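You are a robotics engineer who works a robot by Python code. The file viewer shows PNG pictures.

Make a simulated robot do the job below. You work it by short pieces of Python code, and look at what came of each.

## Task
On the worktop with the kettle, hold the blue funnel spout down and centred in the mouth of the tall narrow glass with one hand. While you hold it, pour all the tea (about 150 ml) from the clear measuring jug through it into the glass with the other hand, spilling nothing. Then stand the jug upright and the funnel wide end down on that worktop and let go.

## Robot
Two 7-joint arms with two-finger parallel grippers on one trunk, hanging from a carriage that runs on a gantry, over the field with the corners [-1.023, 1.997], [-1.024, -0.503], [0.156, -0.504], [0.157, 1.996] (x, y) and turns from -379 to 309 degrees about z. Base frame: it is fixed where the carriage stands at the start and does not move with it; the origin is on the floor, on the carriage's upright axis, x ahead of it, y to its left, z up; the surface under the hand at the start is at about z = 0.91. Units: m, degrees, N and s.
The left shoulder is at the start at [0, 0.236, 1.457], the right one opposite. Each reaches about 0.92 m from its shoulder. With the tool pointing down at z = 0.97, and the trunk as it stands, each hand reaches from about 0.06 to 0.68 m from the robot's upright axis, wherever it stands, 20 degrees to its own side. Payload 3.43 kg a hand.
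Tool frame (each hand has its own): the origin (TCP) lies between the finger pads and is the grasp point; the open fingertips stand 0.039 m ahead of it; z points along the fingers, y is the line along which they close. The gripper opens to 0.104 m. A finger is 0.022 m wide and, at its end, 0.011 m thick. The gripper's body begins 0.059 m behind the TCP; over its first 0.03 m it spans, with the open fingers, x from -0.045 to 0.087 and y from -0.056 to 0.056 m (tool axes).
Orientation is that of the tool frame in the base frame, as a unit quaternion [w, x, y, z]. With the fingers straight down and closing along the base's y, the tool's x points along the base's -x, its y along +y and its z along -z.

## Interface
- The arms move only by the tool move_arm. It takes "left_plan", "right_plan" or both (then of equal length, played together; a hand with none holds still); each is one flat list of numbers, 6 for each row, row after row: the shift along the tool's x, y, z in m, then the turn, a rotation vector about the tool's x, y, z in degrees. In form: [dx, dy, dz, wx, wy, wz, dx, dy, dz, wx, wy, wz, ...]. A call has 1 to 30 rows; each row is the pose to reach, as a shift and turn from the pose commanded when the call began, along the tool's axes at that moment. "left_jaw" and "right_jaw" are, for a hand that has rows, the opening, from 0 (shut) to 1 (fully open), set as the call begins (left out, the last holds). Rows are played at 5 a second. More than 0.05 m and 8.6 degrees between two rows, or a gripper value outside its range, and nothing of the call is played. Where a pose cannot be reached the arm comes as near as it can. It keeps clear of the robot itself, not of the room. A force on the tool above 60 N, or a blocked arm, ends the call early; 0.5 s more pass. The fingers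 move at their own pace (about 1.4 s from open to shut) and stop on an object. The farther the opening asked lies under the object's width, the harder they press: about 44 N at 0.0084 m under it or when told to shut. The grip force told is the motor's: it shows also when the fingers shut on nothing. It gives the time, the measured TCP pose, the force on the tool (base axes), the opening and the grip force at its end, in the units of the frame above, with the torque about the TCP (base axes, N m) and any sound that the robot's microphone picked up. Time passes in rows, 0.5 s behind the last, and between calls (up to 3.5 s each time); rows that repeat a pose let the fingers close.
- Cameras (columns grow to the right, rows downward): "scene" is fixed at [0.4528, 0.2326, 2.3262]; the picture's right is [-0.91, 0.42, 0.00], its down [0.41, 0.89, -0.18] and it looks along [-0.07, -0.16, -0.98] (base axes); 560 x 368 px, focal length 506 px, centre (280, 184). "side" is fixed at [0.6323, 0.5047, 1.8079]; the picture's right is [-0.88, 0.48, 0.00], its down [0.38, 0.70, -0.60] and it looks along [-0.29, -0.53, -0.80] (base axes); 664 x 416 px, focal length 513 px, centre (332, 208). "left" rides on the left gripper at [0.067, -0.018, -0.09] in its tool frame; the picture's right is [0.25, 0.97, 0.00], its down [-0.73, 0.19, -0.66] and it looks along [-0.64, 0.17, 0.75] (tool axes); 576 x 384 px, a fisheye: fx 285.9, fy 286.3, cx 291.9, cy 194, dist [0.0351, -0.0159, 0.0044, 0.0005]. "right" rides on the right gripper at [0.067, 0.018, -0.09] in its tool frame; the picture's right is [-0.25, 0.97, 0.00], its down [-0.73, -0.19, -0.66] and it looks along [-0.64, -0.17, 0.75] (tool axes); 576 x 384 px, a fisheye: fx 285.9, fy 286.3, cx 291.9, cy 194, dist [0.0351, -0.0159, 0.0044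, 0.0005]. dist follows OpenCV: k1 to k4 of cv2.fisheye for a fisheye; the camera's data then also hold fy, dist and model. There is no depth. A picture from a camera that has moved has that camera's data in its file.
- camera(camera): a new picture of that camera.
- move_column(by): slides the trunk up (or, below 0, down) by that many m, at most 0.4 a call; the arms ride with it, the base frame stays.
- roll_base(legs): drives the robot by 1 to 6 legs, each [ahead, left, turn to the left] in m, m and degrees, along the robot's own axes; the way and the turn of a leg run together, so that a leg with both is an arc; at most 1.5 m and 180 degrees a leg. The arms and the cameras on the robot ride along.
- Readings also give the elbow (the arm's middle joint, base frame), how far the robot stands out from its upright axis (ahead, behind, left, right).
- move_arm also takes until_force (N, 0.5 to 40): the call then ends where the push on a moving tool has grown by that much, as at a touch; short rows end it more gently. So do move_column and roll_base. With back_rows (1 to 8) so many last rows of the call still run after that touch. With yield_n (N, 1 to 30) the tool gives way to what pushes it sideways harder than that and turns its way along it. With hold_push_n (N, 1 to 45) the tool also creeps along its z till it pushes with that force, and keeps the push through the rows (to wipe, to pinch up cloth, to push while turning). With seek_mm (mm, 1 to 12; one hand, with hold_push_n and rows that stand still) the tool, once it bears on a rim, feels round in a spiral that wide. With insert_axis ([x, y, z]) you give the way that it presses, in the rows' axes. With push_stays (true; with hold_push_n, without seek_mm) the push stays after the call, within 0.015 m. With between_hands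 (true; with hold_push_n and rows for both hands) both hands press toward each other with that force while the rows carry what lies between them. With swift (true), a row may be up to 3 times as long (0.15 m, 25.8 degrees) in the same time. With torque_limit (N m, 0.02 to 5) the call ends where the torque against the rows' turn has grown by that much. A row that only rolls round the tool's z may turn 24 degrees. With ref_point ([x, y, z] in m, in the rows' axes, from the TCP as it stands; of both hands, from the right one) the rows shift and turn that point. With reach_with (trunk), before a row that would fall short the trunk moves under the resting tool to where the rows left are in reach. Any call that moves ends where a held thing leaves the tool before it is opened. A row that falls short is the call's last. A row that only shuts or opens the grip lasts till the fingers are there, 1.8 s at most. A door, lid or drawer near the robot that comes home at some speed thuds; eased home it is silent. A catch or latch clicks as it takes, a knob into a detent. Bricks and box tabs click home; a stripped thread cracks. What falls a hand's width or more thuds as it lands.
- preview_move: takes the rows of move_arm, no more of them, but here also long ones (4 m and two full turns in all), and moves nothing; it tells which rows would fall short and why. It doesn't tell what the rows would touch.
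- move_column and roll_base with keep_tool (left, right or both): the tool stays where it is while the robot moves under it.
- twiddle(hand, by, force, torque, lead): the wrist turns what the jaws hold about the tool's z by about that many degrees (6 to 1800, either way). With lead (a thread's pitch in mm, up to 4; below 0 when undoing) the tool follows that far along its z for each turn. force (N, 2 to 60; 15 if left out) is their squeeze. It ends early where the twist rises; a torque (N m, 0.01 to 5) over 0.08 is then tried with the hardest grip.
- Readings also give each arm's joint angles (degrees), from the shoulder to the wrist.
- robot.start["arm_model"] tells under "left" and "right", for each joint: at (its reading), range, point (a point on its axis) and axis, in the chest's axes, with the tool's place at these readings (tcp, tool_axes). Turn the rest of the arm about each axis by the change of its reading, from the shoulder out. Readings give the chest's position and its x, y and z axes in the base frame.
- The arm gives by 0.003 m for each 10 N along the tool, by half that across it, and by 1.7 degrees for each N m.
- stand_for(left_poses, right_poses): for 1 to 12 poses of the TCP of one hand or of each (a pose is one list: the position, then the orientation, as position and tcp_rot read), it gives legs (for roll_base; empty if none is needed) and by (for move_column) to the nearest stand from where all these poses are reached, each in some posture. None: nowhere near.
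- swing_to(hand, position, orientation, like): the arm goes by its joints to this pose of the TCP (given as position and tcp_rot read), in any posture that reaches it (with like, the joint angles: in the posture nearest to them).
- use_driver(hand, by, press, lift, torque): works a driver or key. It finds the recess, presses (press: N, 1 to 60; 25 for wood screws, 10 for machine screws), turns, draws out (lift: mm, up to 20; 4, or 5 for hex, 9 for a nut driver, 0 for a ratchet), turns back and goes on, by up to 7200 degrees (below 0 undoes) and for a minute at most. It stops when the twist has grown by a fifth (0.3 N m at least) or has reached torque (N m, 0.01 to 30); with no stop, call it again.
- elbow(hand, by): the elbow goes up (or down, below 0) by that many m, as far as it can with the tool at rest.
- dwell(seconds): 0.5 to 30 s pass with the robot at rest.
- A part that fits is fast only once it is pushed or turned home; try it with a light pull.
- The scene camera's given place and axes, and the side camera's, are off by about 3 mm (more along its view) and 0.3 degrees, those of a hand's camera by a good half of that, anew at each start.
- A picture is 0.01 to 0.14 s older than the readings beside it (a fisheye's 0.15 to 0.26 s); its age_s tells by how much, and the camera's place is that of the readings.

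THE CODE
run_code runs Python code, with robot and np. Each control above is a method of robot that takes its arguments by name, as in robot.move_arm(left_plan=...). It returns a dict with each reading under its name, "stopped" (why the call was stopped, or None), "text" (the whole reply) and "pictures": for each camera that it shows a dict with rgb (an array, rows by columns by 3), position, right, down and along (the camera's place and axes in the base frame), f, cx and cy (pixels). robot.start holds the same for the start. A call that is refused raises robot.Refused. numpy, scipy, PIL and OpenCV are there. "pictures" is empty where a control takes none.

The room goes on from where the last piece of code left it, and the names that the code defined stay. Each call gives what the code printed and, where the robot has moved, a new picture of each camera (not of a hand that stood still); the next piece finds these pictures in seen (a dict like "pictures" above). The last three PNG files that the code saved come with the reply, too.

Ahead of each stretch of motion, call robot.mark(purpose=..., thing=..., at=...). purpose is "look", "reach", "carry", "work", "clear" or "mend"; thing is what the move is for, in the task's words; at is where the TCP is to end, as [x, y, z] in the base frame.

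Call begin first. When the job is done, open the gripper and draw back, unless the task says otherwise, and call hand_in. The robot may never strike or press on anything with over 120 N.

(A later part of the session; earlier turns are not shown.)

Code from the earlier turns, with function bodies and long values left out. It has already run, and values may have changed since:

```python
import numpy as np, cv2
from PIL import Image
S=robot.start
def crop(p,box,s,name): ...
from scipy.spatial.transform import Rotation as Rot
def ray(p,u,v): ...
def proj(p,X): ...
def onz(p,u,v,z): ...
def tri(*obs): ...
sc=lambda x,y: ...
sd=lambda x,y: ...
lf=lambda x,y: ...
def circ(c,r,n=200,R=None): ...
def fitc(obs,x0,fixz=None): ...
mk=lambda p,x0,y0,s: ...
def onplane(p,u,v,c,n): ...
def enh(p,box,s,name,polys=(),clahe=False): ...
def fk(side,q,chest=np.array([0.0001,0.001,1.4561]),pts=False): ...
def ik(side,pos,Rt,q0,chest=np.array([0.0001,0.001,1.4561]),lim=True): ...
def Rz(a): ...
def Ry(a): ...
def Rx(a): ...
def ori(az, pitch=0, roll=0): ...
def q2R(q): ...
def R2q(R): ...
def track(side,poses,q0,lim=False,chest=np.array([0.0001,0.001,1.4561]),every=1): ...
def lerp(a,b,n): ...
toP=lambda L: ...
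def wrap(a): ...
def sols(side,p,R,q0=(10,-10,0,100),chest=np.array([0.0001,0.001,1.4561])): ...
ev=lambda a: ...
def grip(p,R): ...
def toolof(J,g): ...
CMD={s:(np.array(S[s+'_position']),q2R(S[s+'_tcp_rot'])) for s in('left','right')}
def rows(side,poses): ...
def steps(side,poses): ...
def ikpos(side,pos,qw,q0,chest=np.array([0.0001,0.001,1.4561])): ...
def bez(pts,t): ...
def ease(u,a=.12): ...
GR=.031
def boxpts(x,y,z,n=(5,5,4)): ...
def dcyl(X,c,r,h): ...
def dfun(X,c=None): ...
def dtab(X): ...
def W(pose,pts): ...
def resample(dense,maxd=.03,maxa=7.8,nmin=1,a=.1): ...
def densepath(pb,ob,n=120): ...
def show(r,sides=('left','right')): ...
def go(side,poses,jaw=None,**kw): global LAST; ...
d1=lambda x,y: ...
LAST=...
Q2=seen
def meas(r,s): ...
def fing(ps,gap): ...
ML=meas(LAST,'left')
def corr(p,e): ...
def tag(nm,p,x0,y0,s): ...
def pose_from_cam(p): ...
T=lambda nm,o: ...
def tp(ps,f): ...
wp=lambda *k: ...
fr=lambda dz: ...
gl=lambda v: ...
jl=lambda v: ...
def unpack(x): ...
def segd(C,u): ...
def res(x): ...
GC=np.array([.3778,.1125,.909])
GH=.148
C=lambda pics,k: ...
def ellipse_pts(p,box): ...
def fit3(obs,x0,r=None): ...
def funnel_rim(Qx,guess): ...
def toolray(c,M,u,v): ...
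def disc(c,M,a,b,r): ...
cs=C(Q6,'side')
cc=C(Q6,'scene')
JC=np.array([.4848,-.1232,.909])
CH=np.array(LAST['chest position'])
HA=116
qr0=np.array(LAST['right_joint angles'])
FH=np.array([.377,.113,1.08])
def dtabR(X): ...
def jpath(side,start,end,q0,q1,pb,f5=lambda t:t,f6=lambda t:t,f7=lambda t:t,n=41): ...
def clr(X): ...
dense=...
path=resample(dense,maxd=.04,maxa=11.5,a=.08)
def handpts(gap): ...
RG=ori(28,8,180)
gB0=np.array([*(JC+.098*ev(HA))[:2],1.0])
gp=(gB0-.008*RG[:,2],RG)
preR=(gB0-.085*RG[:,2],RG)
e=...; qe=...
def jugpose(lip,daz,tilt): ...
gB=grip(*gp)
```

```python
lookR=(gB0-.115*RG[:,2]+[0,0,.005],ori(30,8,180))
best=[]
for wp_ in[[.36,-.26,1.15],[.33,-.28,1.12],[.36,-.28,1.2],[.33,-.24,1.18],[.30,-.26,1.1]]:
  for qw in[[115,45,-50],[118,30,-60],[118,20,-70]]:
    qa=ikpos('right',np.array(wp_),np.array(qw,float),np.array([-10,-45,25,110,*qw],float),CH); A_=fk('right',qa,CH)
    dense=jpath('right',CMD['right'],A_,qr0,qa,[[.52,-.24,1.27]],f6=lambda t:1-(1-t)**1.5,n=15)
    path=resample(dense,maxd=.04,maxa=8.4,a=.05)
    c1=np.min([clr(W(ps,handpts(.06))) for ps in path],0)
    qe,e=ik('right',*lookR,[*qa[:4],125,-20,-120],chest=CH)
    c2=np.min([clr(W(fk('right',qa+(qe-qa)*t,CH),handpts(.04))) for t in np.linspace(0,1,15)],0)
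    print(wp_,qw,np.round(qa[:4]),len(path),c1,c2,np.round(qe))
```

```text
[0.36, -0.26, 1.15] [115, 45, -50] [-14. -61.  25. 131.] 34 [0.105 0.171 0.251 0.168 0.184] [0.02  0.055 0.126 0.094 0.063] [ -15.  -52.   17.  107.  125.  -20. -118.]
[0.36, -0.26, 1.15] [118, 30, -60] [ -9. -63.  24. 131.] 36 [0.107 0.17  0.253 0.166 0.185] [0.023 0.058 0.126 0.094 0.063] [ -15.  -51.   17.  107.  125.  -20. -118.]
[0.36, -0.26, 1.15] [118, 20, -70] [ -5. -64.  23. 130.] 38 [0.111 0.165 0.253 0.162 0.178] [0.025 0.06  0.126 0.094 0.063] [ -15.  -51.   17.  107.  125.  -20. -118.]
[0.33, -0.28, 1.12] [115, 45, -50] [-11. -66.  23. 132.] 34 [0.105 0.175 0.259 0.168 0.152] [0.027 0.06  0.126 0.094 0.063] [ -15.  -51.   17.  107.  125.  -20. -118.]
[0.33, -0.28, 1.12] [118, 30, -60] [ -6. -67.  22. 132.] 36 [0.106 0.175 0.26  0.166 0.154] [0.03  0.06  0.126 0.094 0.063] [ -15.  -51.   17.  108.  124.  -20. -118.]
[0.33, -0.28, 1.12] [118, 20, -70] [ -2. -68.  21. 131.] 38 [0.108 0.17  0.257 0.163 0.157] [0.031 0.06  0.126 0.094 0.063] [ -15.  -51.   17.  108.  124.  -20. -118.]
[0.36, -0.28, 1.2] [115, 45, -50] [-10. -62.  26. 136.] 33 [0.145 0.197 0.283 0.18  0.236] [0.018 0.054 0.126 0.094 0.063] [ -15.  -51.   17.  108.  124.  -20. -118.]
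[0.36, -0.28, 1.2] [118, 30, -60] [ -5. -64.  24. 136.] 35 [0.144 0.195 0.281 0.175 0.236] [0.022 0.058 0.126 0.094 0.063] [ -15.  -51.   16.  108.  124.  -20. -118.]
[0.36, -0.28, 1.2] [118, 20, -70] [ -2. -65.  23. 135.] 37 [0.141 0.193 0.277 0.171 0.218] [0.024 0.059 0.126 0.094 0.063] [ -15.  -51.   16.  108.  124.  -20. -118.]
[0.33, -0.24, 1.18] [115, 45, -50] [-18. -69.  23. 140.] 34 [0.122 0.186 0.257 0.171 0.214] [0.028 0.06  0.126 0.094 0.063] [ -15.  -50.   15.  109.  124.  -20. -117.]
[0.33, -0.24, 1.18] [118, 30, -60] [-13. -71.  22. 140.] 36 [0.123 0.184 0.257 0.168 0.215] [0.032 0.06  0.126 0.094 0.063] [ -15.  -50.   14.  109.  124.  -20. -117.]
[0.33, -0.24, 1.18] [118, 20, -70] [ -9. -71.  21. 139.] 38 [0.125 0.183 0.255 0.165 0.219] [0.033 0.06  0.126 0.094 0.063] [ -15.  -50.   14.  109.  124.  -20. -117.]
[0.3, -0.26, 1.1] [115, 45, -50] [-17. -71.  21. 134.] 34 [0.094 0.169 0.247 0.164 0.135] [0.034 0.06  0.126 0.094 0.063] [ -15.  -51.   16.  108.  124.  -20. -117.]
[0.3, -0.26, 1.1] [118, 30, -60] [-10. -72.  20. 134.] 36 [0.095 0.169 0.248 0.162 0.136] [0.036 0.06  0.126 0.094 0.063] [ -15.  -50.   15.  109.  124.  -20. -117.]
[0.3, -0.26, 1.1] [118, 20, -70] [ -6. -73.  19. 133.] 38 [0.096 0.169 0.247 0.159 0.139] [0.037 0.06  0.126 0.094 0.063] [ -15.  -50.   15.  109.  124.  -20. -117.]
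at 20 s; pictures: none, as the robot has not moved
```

```python
def rows(side,poses):
    p0,R0=CMD[side]; out=[]; prev=np.zeros(3)
    for p,R in poses:
        v=np.degrees(Rot.from_matrix(R0.T@R).as_rotvec()); n=np.linalg.norm(v)
        if n>1e-6:
            v2=v*(1-360/n)
            if np.linalg.norm(v2-prev)<np.linalg.norm(v-prev): v=v2
        prev=v; out+=list(R0.T@(np.array(p)-p0))+list(v)
    return [float(v) for v in out]
qw=[118,42,-45]
qa=ikpos('right',np.array([.35,-.27,1.13]),np.array(qw,float),np.array([-10,-45,25,110,*qw],float),CH); A_=fk('right',qa,CH)
dense=jpath('right',CMD['right'],A_,qr0,qa,[[.52,-.24,1.27]],f6=lambda t:1-(1-t)**1.5,n=31)
pathR1=resample(dense,maxd=.04,maxa=9.9,a=.08); print(len(pathR1),steps('right',pathR1))
print(np.min([clr(W(ps,handpts(.06))) for ps in pathR1],0))
rv=np.array(rows('right',pathR1)).reshape(-1,6)[:,3:]; print(np.round(np.linalg.norm(np.diff(rv,axis=0),axis=1),1),rv[-1])
q=track('right',pathR1,qr0,lim=True,chest=CH,every=6)
print(robot.preview_move(right_plan=rows('right',pathR1))['text'])
```

```text
29 (array([0.002, 0.007, 0.01 , 0.011, 0.011, 0.011, 0.012, 0.012, 0.012,
       0.012, 0.012, 0.013, 0.013, 0.013, 0.013, 0.014, 0.014, 0.015,
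       0.015, 0.016, 0.016, 0.017, 0.018, 0.018, 0.019, 0.02 , 0.021,
       0.013, 0.004]), array([2.1, 6.3, 9.6, 9.8, 9.8, 9.8, 9.8, 9.8, 9.8, 9.8, 9.8, 9.8, 9.8,
       9.8, 9.8, 9.8, 9.8, 9.8, 9.8, 9.8, 9.8, 9.8, 9.8, 9.8, 9.8, 9.8,
       9.6, 5.3, 2.1]))
[0.1   0.174 0.257 0.172 0.164]
[ 6.3  9.6  9.8  9.8  9.8  9.8  9.8  9.8  9.9  9.9  9.9 10.  10.1 10.1
 10.2 10.4 10.5 10.7 10.9 11.2 11.5 11.8 12.3 12.8 13.4 13.8 12.3  5. ] [  90.7691  125.8454 -179.5372]
0 [ 0.645 -0.129  1.316] [-10  58  25  35 106 162 115] 0.0
6 [ 0.599 -0.166  1.297] [-15  20  49  59 101 141  78] 0.0
12 [ 0.542 -0.202  1.267] [-18 -11  54  85 106 111  43] 0.0
18 [ 0.476 -0.234  1.225] [-17 -39  51 106 114  82   5] 0.0
24 [ 0.395 -0.26   1.166] [-13 -64  47 119 122  57 -37] 0.0
28 [ 0.35 -0.27  1.13] [-11 -66  29 128 117  41 -44] 0.0
every row is in reach
at 20 s; pictures: scene, side
```

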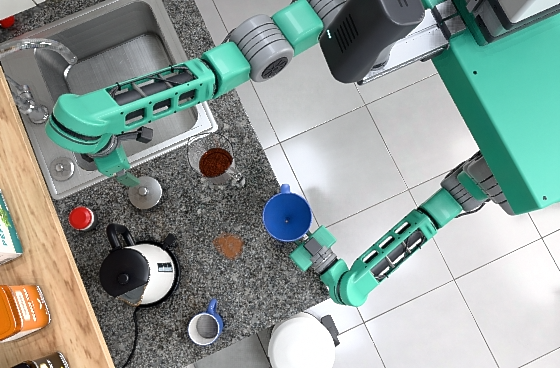

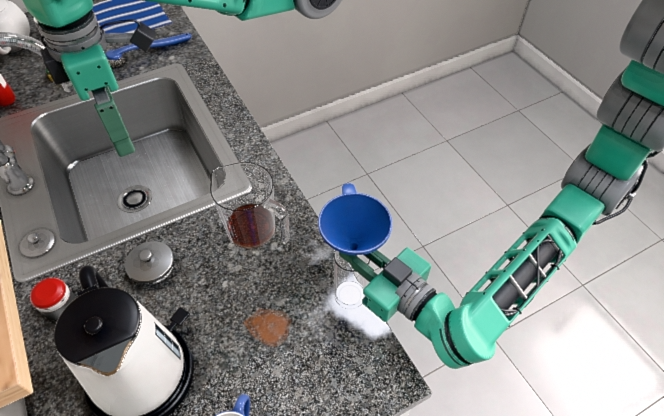

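```python
qa=ikpos('right',np.array([.365,-.28,1.12]),np.array(qw,float),np.array([-10,-45,25,110,*qw],float),CH); A_=fk('right',qa,CH)
dense=jpath('right',CMD['right'],A_,qr0,qa,[[.52,-.23,1.27]],f6=lambda t:1-(1-t)**1.5,n=31)
pathR1=resample(dense,maxd=.04,maxa=9.7,a=.08); print(len(pathR1))
pv=robot.preview_move(right_plan=rows('right',pathR1))['text']; print(pv)
assert pv.startswith('every') and len(pathR1)<=30
robot.mark(purpose='reach',thing='clear measuring jug',at=[float(v) for v in gp[0]])
r=go('right',pathR1,jaw=.36,swift=True); show(r,('left',))
qm=np.array(r['right_joint angles']); CH=np.array(r['chest position'])
qe,e=ik('right',*lookR,[*qm[:4],125,-20,-120],chest=CH); print(np.round(qe),e)
c2=np.min([clr(W(fk('right',qm+(qe-qm)*t,CH),handpts(.04))) for t in np.linspace(0,1,25)],0); print(c2)
if r['stopped'] is None and c2.min()>.02:
    r=robot.swing_to(hand='right',position=[float(v) for v in lookR[0]],orientation=[float(v) for v in R2q(lookR[1])],like=[float(v) for v in qe]); LAST=r
    CMD['right']=lookR; show(r)
```

```text
30
every row is in reach
stopped None t 26.7
right [ 0.3653 -0.2793  1.1209] err [0.3 0.7 0.9] [-0.25 -0.13 -0.04] F [0.6, -0.2, -0.1] T [-0.01, -0.06, 0.01] gap 0.0375 0.0 [-8.6, -59.9, 25.5, 127.7, 119.0, 42.5, -46.6]
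{'chest position': [0.0002, 0.0, 1.4434]}
stopped None t 26.7
left [0.3756 0.1198 1.0751] err [ 0.3 -0.8 -0.4] [0.05 0.23 0.04] F [-0.4, -0.6, 0.6] T [-0.04, 0.02, 0.01] gap 0.0191 38.4 [16.0, -23.6, 15.0, 96.2, 123.9, -106.8, -58.6]
{'chest position': [0.0002, 0.0, 1.4434]}
[ -15.  -54.   20.  107.  122.  -20. -115.] 0.001198628309012502
[0.018 0.054 0.126 0.094 0.063]
at 27 s; pictures: scene, right, left, side
```

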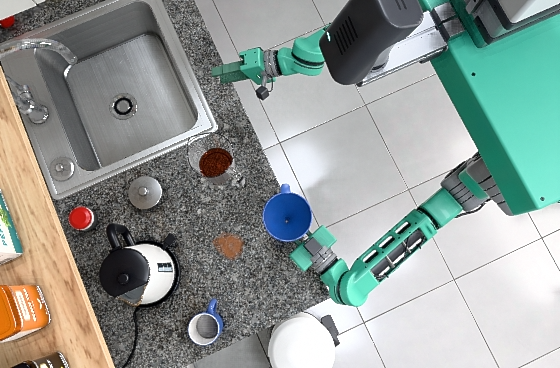

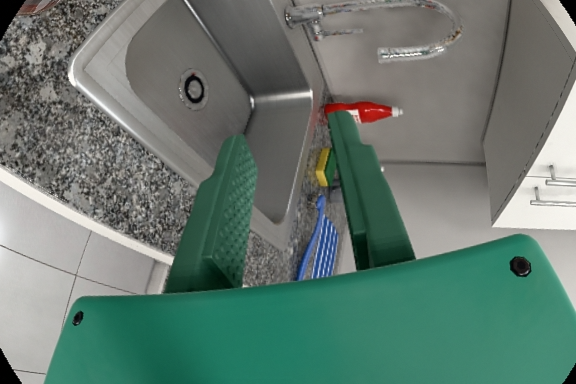

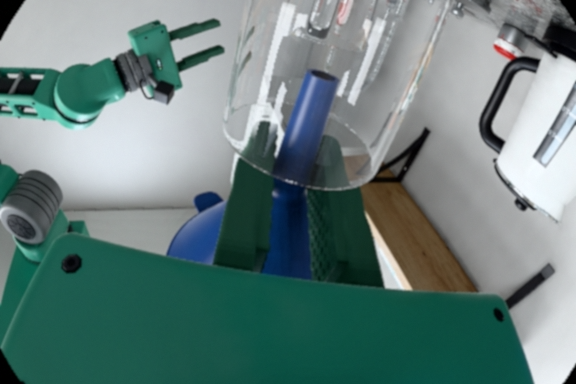

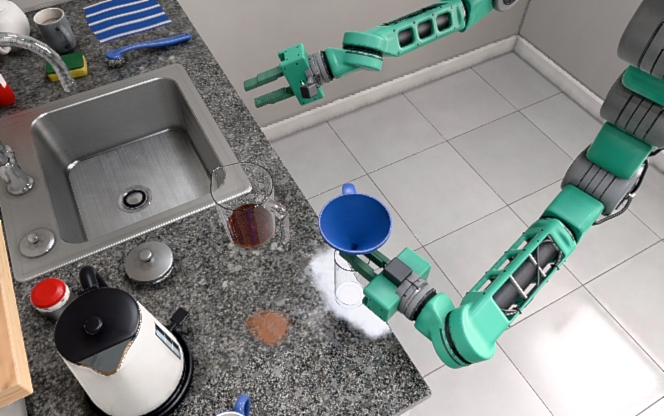

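```python
lookR=(gB0-.135*RG[:,2]+[0,0,.0],ori(31,8,180))
qe,e=ik('right',*lookR,[*qm[:4],125,-20,-120],chest=CH); print(np.round(qe),e,lookR[0])
c2=np.min([clr(W(fk('right',qm+(qe-qm)*t,CH),handpts(.04))) for t in np.linspace(0,1,25)],0); print(c2)
if c2.min()>.025:
    r=robot.swing_to(hand='right',position=[float(v) for v in lookR[0]],orientation=[float(v) for v in R2q(lookR[1])],like=[float(v) for v in qe]); LAST=r
    CMD['right']=lookR; show(r)
```

```text
[ -11.  -56.   19.  109.  122.  -25. -114.] 0.0016534453829602513 [ 0.3238 -0.0979  1.0188]
[0.027 0.07  0.138 0.105 0.077]
stopped None t 28.8
left [0.3751 0.1198 1.0759] err [-0.2 -0.8  0.4] [0.05 0.23 0.04] F [1.1, 0.3, 0.2] T [0.0, -0.01, 0.0] gap 0.0191 38.2 [16.0, -24.9, 17.4, 95.2, 123.9, -106.8, -58.5]
right [ 0.3232 -0.0967  1.0174] err [-0.6  1.2 -1.4] [-0.   -0.14 -0.09] F [-0.3, 0.4, -0.2] T [0.01, -0.01, -0.02] gap 0.0375 0.0 [-11.5, -53.3, 13.6, 112.3, 120.5, -24.5, -112.6]
{'chest position': [0.0002, 0.0008, 1.4407]}
at 29 s; pictures: scene, right, left, side
```

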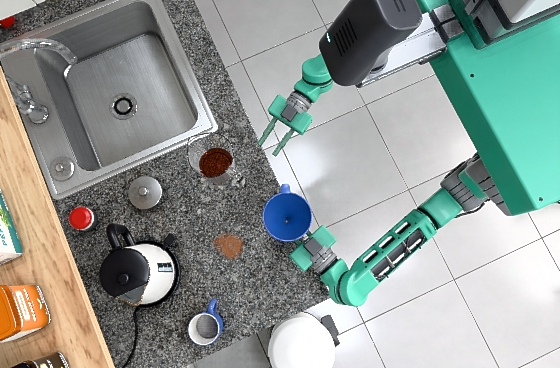

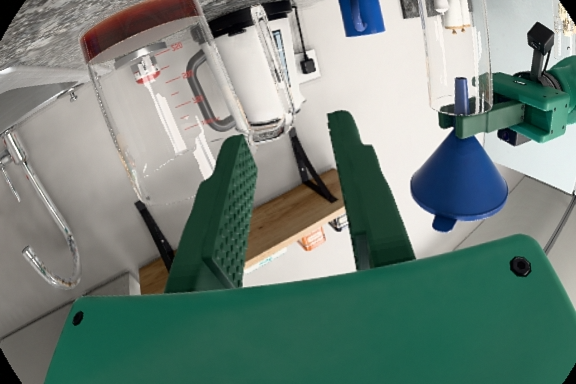

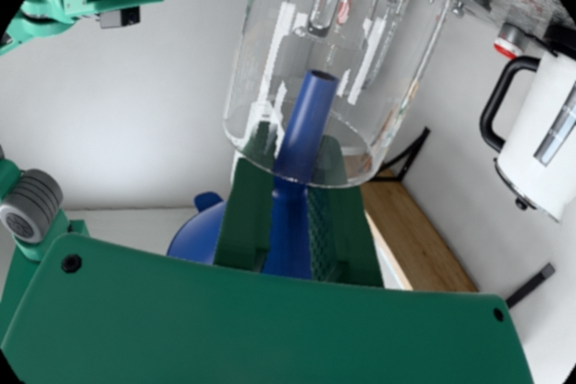

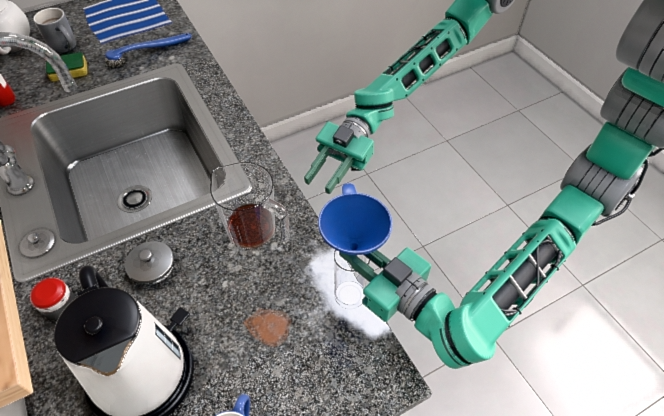

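```python
Q7=seen
def rect(c,o,ex,ez,xr,zr,res=.0002,name=None,grid=.01):
    xs=np.arange(xr[0],xr[1],res); zs=np.arange(zr[1],zr[0],-res); XX,ZZ=np.meshgrid(xs,zs)
    uv=proj(c,o+XX.reshape(-1,1)*ex+ZZ.reshape(-1,1)*ez).astype(np.float32)
    a=cv2.remap(c['rgb'],uv[:,0].reshape(XX.shape),uv[:,1].reshape(XX.shape),cv2.INTER_CUBIC)
    for v in np.arange(np.ceil(xr[0]/grid)*grid,xr[1],grid):
        for w in np.arange(np.ceil(zr[0]/grid)*grid,zr[1],grid):
            cv2.circle(a,(int((v-xr[0])/res),int((zr[1]-w)/res)),2,(255,0,255),-1)
        cv2.putText(a,str(int(round(v*1000))),(int((v-xr[0])/res)-12,14),0,.42,(0,0,255),1)
    for w in np.arange(np.ceil(zr[0]/grid)*grid,zr[1],grid): cv2.putText(a,str(int(round(w*1000))),(0,int((zr[1]-w)/res)+4),0,.42,(0,0,255),1)
    Image.fromarray(a).save(name)
UP=np.array([0,0,1.])
rect(Q7['right'],JC,ev(HA),UP,(-.09,.125),(-.01,.165),name='a.png')
enh(Q7['right'],(190,0,330,190),6,'b.png')
rect(Q7['right'],GC,ev(160),UP,(-.09,.09),(.09,.28),name='c.png')
```

```text
at 29 s; pictures: a.png, b.png, c.png
```

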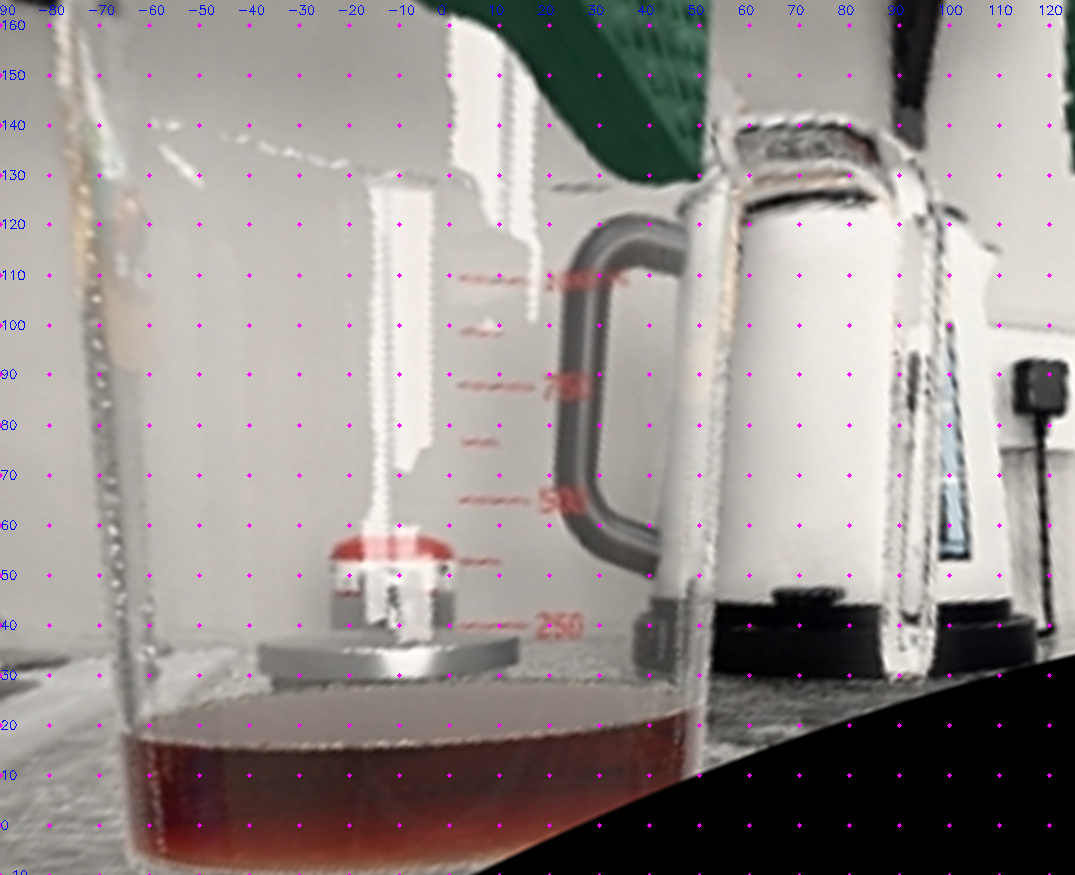

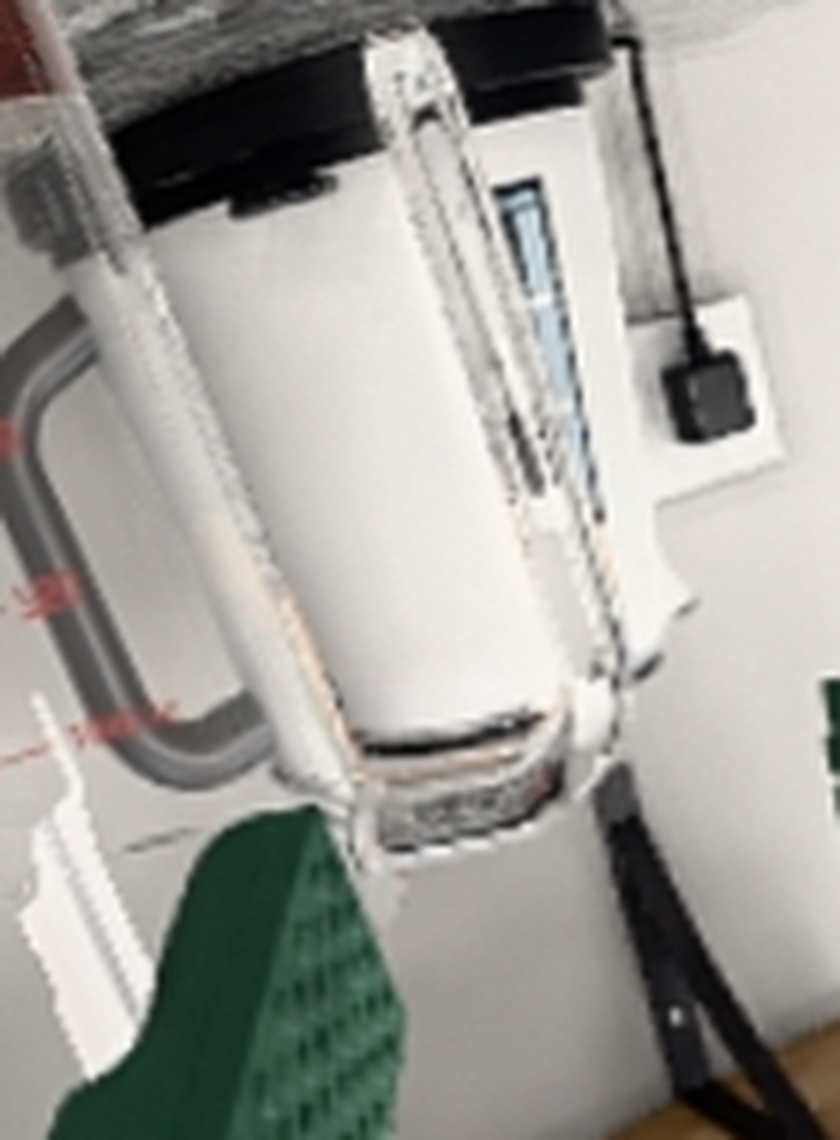

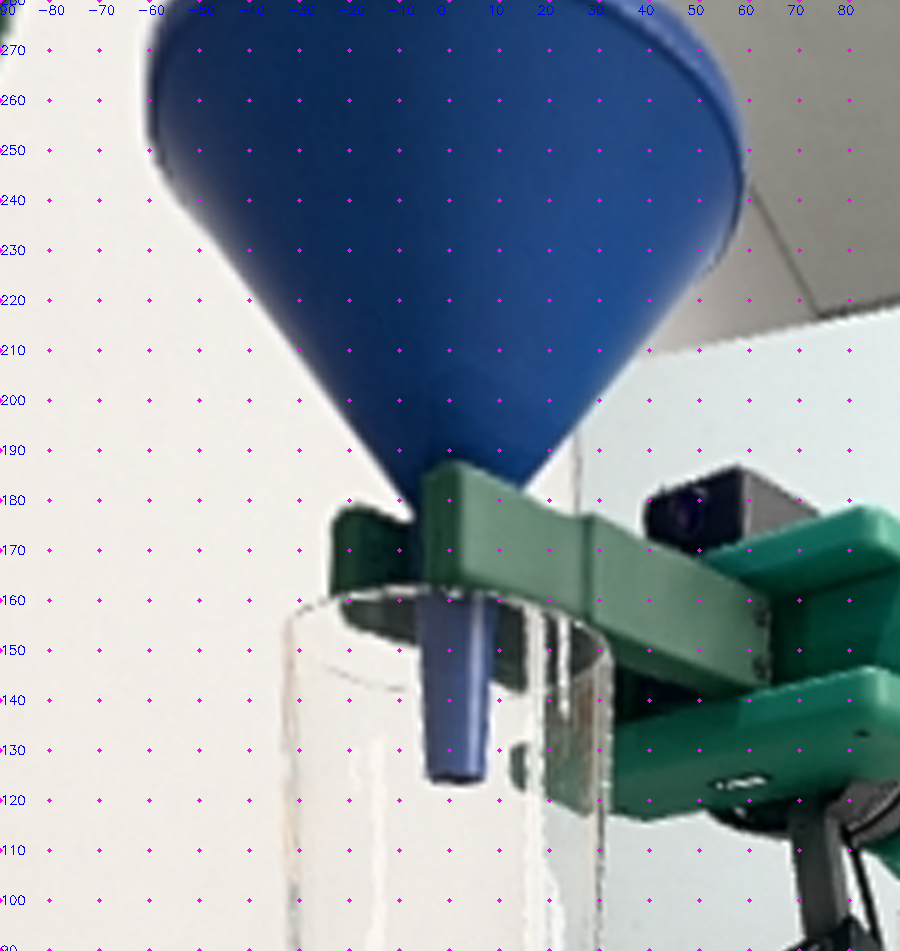

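```python
def rel(side,c,M):
    A=np.c_[c['right'],c['down'],c['along']]; return M[1].T@A,M[1].T@(c['position']-M[0])
Rr,_=rel('right',S['pictures']['right'],meas(S,'right')); 
def poseR(p):
    R=np.c_[p['right'],p['down'],p['along']]@Rr.T; return (p['position']-R@np.array([.067,.018,-.09]),R)
M7=poseR(Q7['right']); print(M7[0],CMD['right'][0])
Rl,tl=rel('left',Q2['left'],ML); print(tl)
pts=np.array([[23.7,-46.9,-68.8],[23.7,46.9,-68.8],[10.5,-19.85,29.4],[10.5,19.85,29.4],[-10.5,-19.85,29.4],[10.5,-19.85,-39.8],[10.5,19.85,-39.8]])/1000+(np.array([.067,-.018,-.09])-tl)
print(proj(Q7['right'],W(M7,pts)))
enh(Q7['right'],(190,90,420,300),5,'a.png',[(W(M7,pts[i:i+1]),(255,0,0)) for i in range(2,7)])
RG=ori(27.5,8,180); gB0=np.array([*(JC+.0938*ev(HA))[:2],1.004])
gp=(gB0-.009*RG[:,2],RG)
dense=densepath([CMD['right'][0],gp[0]-.075*RG[:,2],gp[0]],[[31,8,180],[28,8,180],[27.5,8,180]],40)
pathR2=resample(dense,maxd=.016,a=.25); print(len(pathR2))
CH=np.array(LAST['chest position'])
qg=track('right',pathR2,LAST['right_joint angles'],lim=True,chest=CH,every=2)
print(robot.preview_move(right_plan=rows('right',pathR2))['text'])
```

```text
[ 0.3232 -0.0994  1.0175] [ 0.3238 -0.0979  1.0188]
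[ 0.0689 -0.0172 -0.0908]
[[ 85.2934 315.9326]
 [508.0285 267.5278]
 [244.2329 132.5125]
 [325.8835 113.389 ]
 [258.0234 166.7173]
 [214.982  248.7012]
 [350.2322 226.464 ]]
11
0 [ 0.326 -0.097  1.019] [ -12  -53   14  112  119  -24 -111] 0.0
2 [ 0.346 -0.088  1.017] [ -15  -50   15  110  120  -19 -113] 0.0
4 [ 0.374 -0.075  1.014] [ -17  -45   16  106  118  -14 -113] 0.0
6 [ 0.401 -0.061  1.011] [ -19  -41   17  102  116  -11 -112] 0.0
8 [ 0.426 -0.048  1.007] [ -20  -36   19   97  114   -9 -111] 0.0
10 [ 0.436 -0.043  1.005] [ -21  -35   19   95  114   -8 -111] 0.0
every row is in reach
at 29 s; pictures: scene, side, a.png
```

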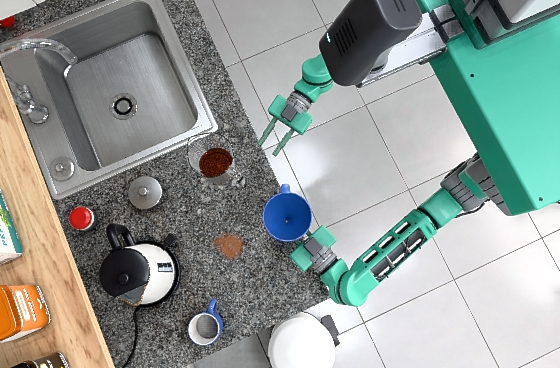

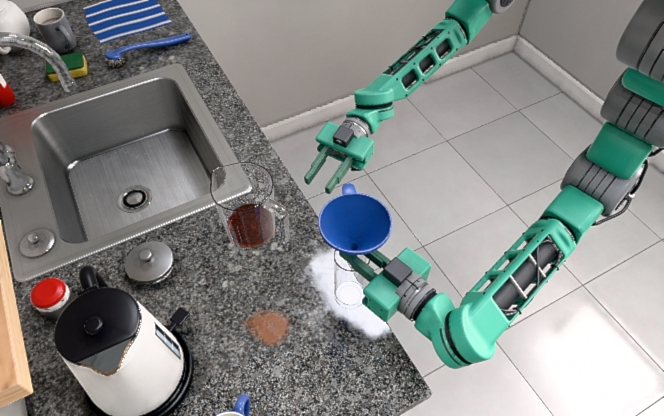

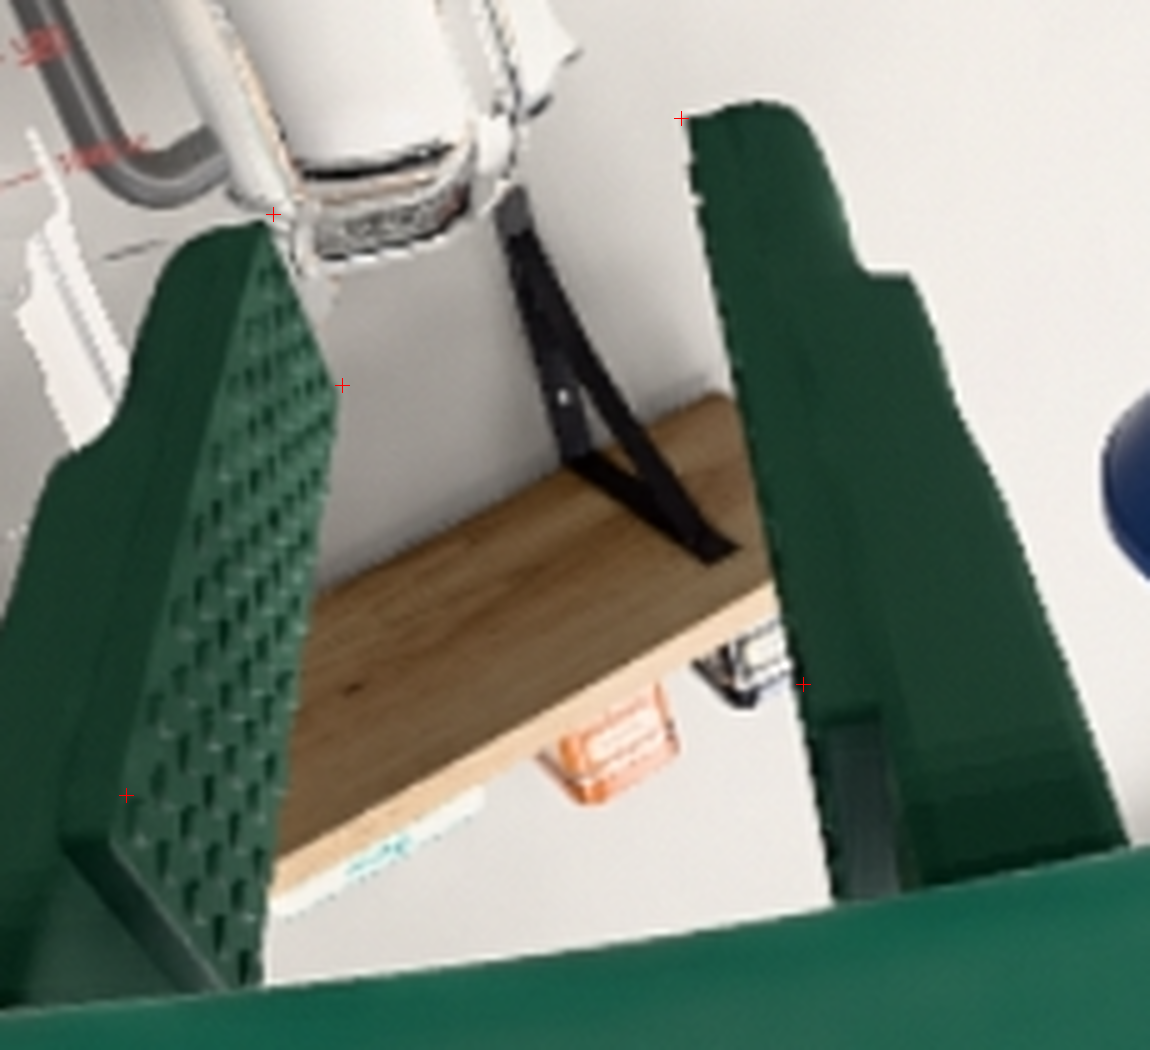

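```python
gB0=np.array([*(JC+.0946*ev(HA))[:2],1.004]); gp=(gB0-.009*RG[:,2],RG)
dense=densepath([CMD['right'][0],gp[0]-.075*RG[:,2],gp[0]],[[31,8,180],[28,8,180],[27.5,8,180]],40)
pathR2=resample(dense,maxd=.016,a=.25)
r=go('right',pathR2,jaw=.26)
```

```text
stopped None t 31.3
right [ 0.4358 -0.0425  1.0062] err [ 0.4 -0.2  0.9] [ 0.02 -0.46 -0.08] F [1.0, -0.5, 0.1] T [-0.02, 0.01, -0.01] gap 0.0264 0.1 [-21.0, -32.7, 15.7, 96.5, 115.9, -8.1, -112.9]
{'chest position': [0.0002, 0.0008, 1.4407]}
at 31 s; pictures: scene, right, side
```

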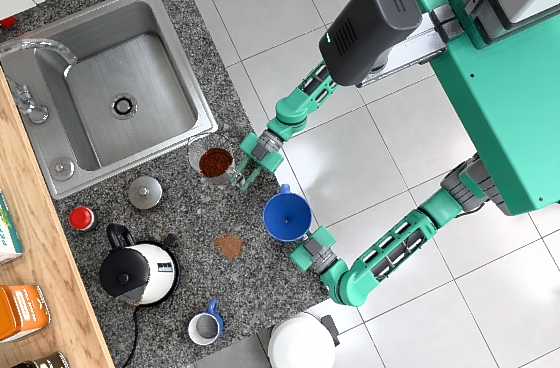

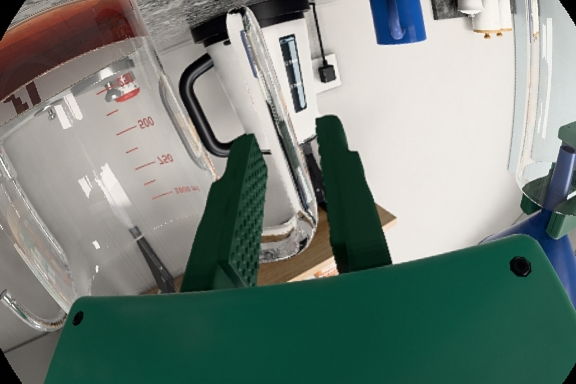

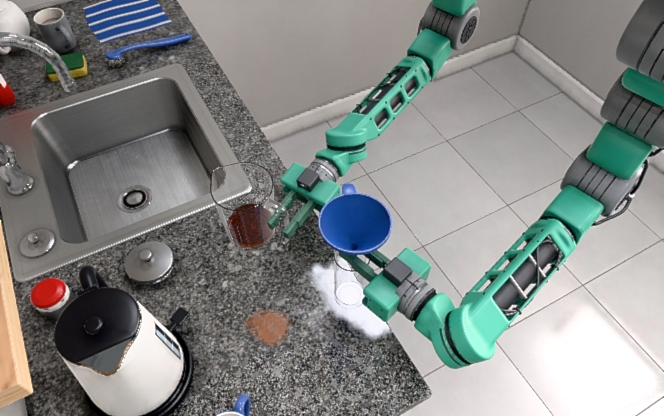

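```python
Q8=seen; M8=poseR(Q8['right']); print(M8[0])
rect(Q8['right'],M8[0]+.009*M8[1][:,2],M8[1][:,1],-M8[1][:,0],(-.06,.04),(-.08,.06),res=.00015,name='a.png')
b7=mk(Q7['right'],190,0,6)
X,e=tri(b7(400,28),(Q8['right'],240,8)); print('bar end',X,e,M8[1].T@(X-M8[0]))
enh(C(Q8,'scene'),(180,120,290,205),9,'b.png',fing(M8,.0264))
enh(C(Q8,'side'),(200,150,340,265),7,'c.png',fing(M8,.0264))
```

```text
[ 0.4354 -0.043   1.0045]
bar end [ 0.4469 -0.0392  0.9381] [0.0001617363543739446, 0.0001617363543736849] [ 0.0641 -0.0021  0.021 ]
at 31 s; pictures: a.png, b.png, c.png
```

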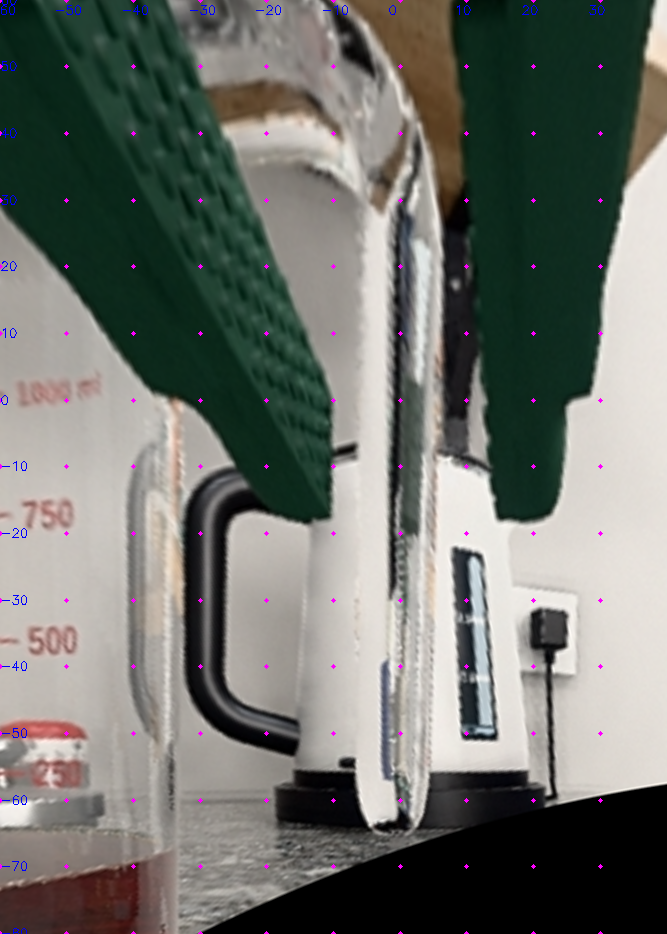

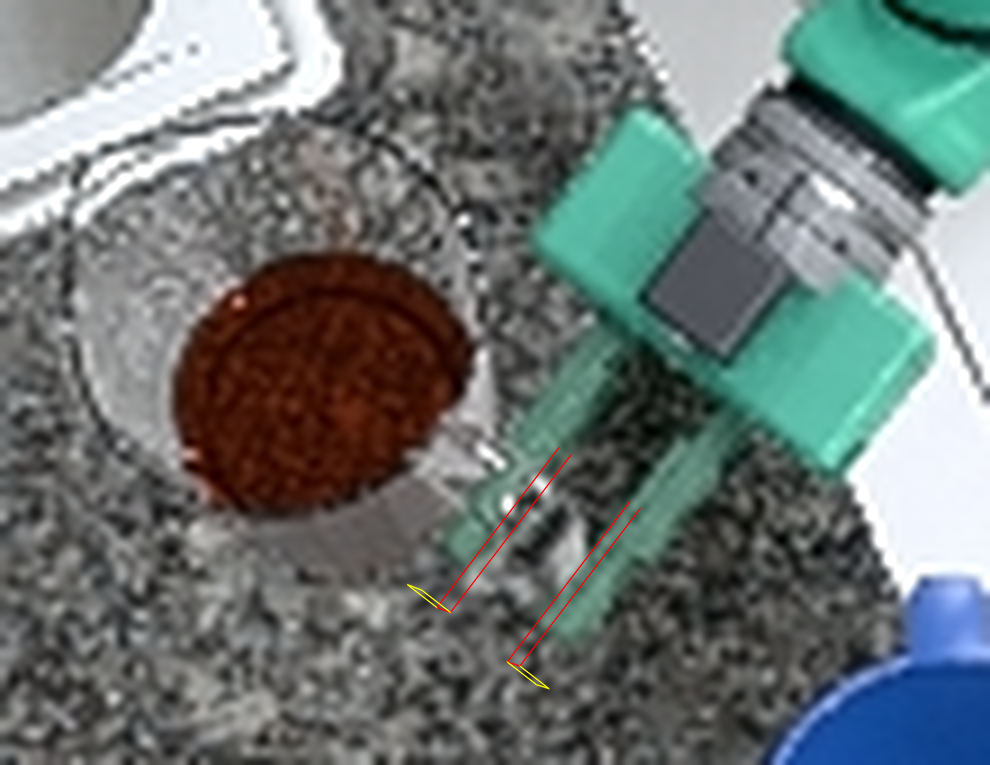

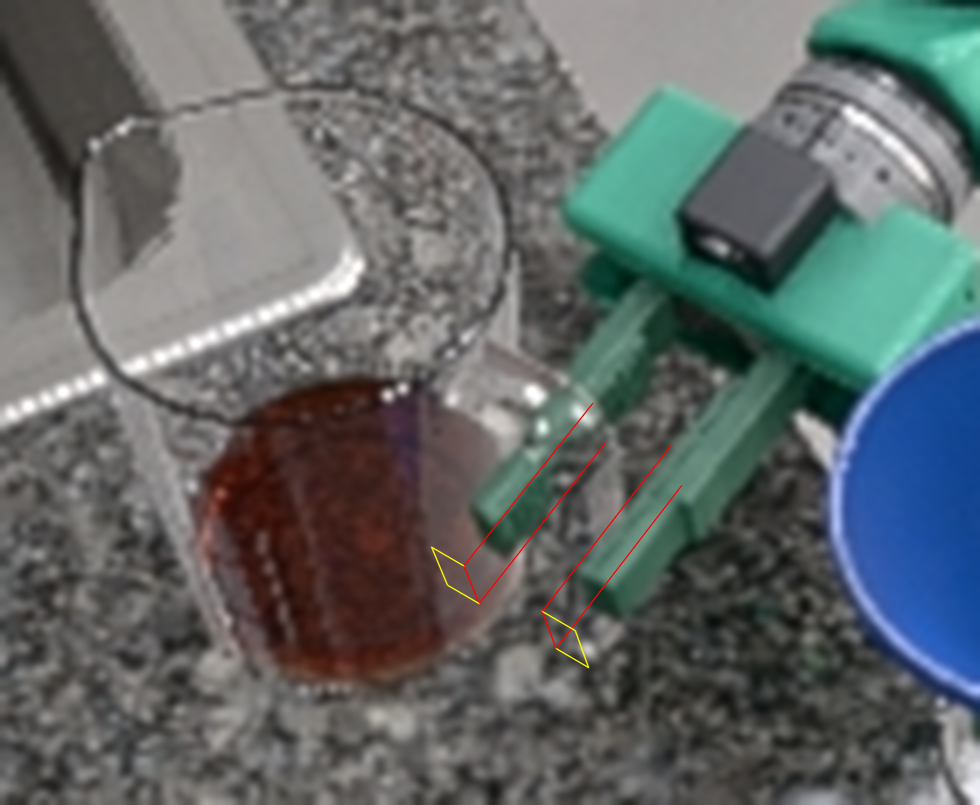

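```python
gp2=(gp[0]+.008*RG[:,2],RG)
r=go('right',[(gp[0]+.005*RG[:,2],RG),gp2])
r=go('right',[gp2],jaw=0.0)
gp=gp2
```

```text
stopped None t 32.2
right [ 0.4427 -0.0375  1.0039] err [ 0.2  1.1 -0.2] [-0.14 -0.31 -0.05] F [-0.4, 0.2, 0.8] T [0.01, -0.02, 0.01] gap 0.0264 0.0 [-21.4, -31.3, 15.9, 95.1, 115.4, -7.6, -112.6]
{'chest position': [0.0002, 0.0008, 1.4407]}
stopped None t 33.3
right [ 0.4432 -0.0383  1.0046] err [0.7 0.3 0.5] [-0.09  0.   -0.64] F [1.6, -0.8, 1.5] T [-0.35, -0.16, 0.05] gap 0.0103 43.6 [-21.3, -32.4, 17.9, 94.1, 113.2, -7.5, -111.0]
{'chest position': [0.0003, 0.0007, 1.4407]}
at 33 s; pictures: scene, right, side
```

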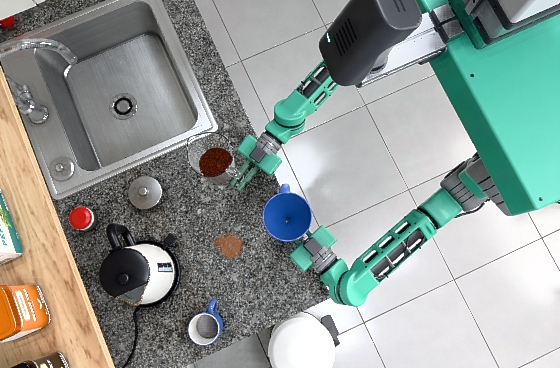

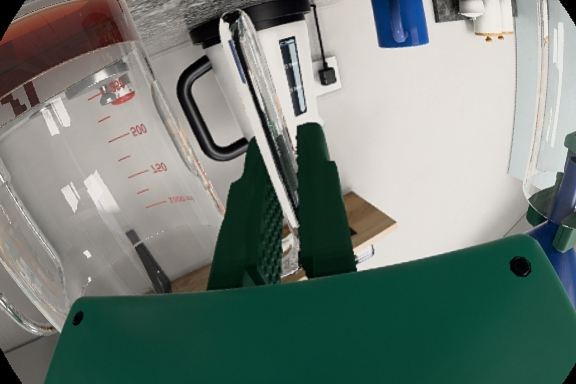

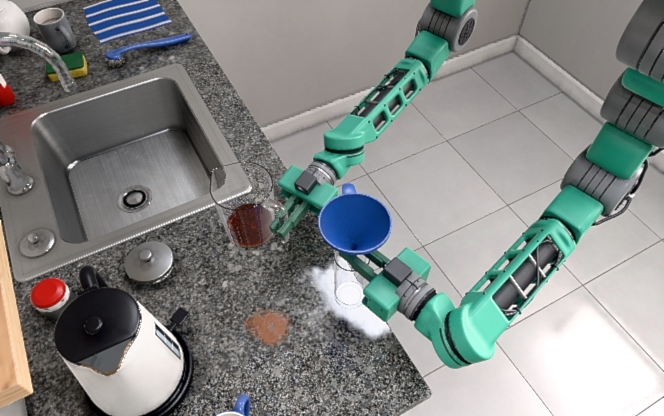

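```python
# onset tilt
g_=np.mgrid[-.06:.06:120j,-.06:.06:120j,.003:.145:140j].reshape(3,-1).T
ins=np.hypot(g_[:,0],g_[:,1])<.0505+.0065*g_[:,2]/.145; G=g_[ins]; dv=(.12/119)**2*(.142/139)*1e6
for lipr in(.057,.071):
    print(lipr,[(t,int(((G-[lipr,0,.145])@Ry(t)[2]<0).sum()*dv)) for t in(60,65,68,70,72,75,78,81,84,87,90)])
HA=115.7; J0=(JC,Rz(HA-180)); gB=grip(*gp)
jugpts=np.vstack([circ(np.array([0,0,z]),.053+.0065*z/.145,36) for z in np.linspace(0,.145,20)]+[np.array([[.059+.014*u,y*(1-u),.11+.035*u] for u in np.linspace(0,1,8) for y in(-.02,0,.02)])]+[np.array([[-.095,0,z] for z in np.linspace(.03,.14,8)])])
JP=(W(J0,jugpts)-gp[0])@gp[1]
x,e=funnel_rim(Q8,np.array([.377,.113,1.158])); print('funnel rim',x,e)
FR=np.array([.3775,.1135,1.160])
TAB=FR+.068*ev(-112)
def clrP(ps):
    X=W(ps,np.vstack([handpts(.01),JP])); Lh=W(CMD['left'],handpts(.019))
    from scipy.spatial import cKDTree
    return np.round([dcyl(X,FR-[0,0,.08],.059,.08),dcyl(X,TAB-[0,0,.015],.016,.015),dcyl(X,GC,GR,GH),cKDTree(Lh).query(X)[0].min(),dtabR(X)],3)
DAZ=10
def pourpose(back,up,tilt): return toolof(jugpose(FR-back*ev(DAZ)+[0,0,up],DAZ,tilt),gB)
endC=pourpose(.035,.045,55); print(endC[0])
def jugori(daz,tilt): return Rz(daz)@Ry(tilt)@gB[1]
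pb=[gp[0],gp[0]+[0,0,.12],[.36,-.07,1.22],[.24,-.06,1.32],[.215,.04,1.31],endC[0]]
dense=[]
for t in np.linspace(0,1,100):
    dense.append((bez(pb,t),jugori(HA-180+(DAZ-HA+180)*ease(np.clip((t-.02)/.83,0,1),.12),55*ease(np.clip((t-.55)/.45,0,1),.25))))
pathR3=resample(dense,maxd=.022,maxa=6.5,a=.12); print(len(pathR3),steps('right',pathR3))
for i,ps in enumerate(pathR3):
    if i%2==0 or i==len(pathR3)-1: print(i,ps[0],clrP(ps))
qp=track('right',pathR3,LAST['right_joint angles'],lim=True,chest=CH,every=3)
q=track('right',[pourpose(.02,.028,70),pourpose(.016,.022,90),pourpose(.012,.022,112)],qp,lim=True,chest=CH)
print(robot.preview_move(right_plan=rows('right',pathR3[:30]))['text'])
```

```text
0.057 [(60, 423), (65, 313), (68, 252), (70, 214), (72, 179), (75, 130), (78, 86), (81, 48), (84, 19), (87, 0), (90, 0)]
0.071 [(60, 264), (65, 166), (68, 117), (70, 88), (72, 62), (75, 31), (78, 9), (81, 0), (84, 0), (87, 0), (90, 0)]
funnel rim [ 0.3776  0.1139  1.1548 -0.0279  0.0113  0.0589] 0.2868397271241887
[0.209  0.0823 1.3128]
28 (array([0.003, 0.01 , 0.016, 0.021, 0.022, 0.022, 0.022, 0.022, 0.022,
       0.022, 0.022, 0.022, 0.022, 0.022, 0.022, 0.022, 0.022, 0.018,
       0.014, 0.013, 0.013, 0.013, 0.013, 0.013, 0.012, 0.012, 0.01 ,
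       0.003]), array([0. , 0. , 0.4, 1.8, 3.3, 3.8, 3.8, 3.8, 3.8, 3.8, 3.9, 3.9, 4. ,
       4.2, 4.4, 4.6, 5.3, 6.4, 6.5, 6.5, 6.5, 6.4, 6.4, 6.4, 6.3, 4.8,
       1.9, 0.2]))
0 [ 0.4424 -0.0386  1.0074] [ 0.069  0.098  0.093  0.091 -0.003]
2 [ 0.4405 -0.0393  1.0333] [0.067 0.076 0.096 0.093 0.023]
4 [ 0.4307 -0.0421  1.0753] [0.078 0.059 0.112 0.106 0.065]
6 [ 0.4138 -0.0456  1.1155] [0.075 0.072 0.111 0.107 0.105]
8 [ 0.3916 -0.0482  1.153 ] [0.067 0.064 0.125 0.111 0.143]
10 [ 0.3656 -0.0486  1.1881] [0.067 0.05  0.145 0.125 0.178]
12 [ 0.3368 -0.0455  1.2208] [0.082 0.063 0.14  0.13  0.211]
14 [ 0.306  -0.0375  1.2507] [0.069 0.057 0.138 0.119 0.241]
16 [ 0.2746 -0.0223  1.2769] [0.043 0.027 0.138 0.112 0.261]
18 [ 0.2523 -0.0051  1.2928] [0.024 0.012 0.126 0.098 0.253]
20 [0.2365 0.0127 1.3024] [0.022 0.007 0.115 0.09  0.242]
22 [0.2235 0.034  1.3086] [0.032 0.03  0.118 0.091 0.238]
24 [0.2143 0.0575 1.3116] [0.038 0.045 0.135 0.089 0.247]
26 [0.2095 0.0791 1.3127] [0.038 0.049 0.139 0.081 0.258]
27 [0.209  0.0823 1.3128] [0.037 0.05  0.14  0.08  0.258]
0 [ 0.442 -0.039  1.007] [ -21  -34   21   93  111   -8 -108] 0.0
3 [ 0.437 -0.041  1.054] [-19 -52  49  85  96 -12 -91] 0.0
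6 [ 0.414 -0.046  1.115] [-11 -65  62  89  89 -34 -75] 0.0
9 [ 0.379 -0.049  1.171] [ -4 -66  59 101  91 -58 -62] 0.0
12 [ 0.337 -0.046  1.221] [  0 -66  58 110  98 -79 -51] 0.0
15 [ 0.29  -0.031  1.264] [  1 -66  60 114 108 -97 -40] 0.0
18 [ 0.252 -0.005  1.293] [  -4  -66   68  110  118 -110  -20] 0.0
21 [0.23  0.023 1.306] [ -10  -64   74  102  125 -117    1] 0.0
24 [0.214 0.057 1.312] [ -18  -64   78   99  122 -111   16] 0.0
27 [0.209 0.082 1.313] [ -22  -64   78   97  118 -105   20] 0.0
0 [0.256 0.091 1.327] [ -21  -54   83   83  122 -107   36] 0.0
1 [0.313 0.101 1.349] [ -19  -40   86   67  125 -107   57] 0.0
2 [0.382 0.113 1.355] [ -18  -22   82   49  127 -106   75] 0.0
every row is in reach
at 33 s; pictures: scene, side
```

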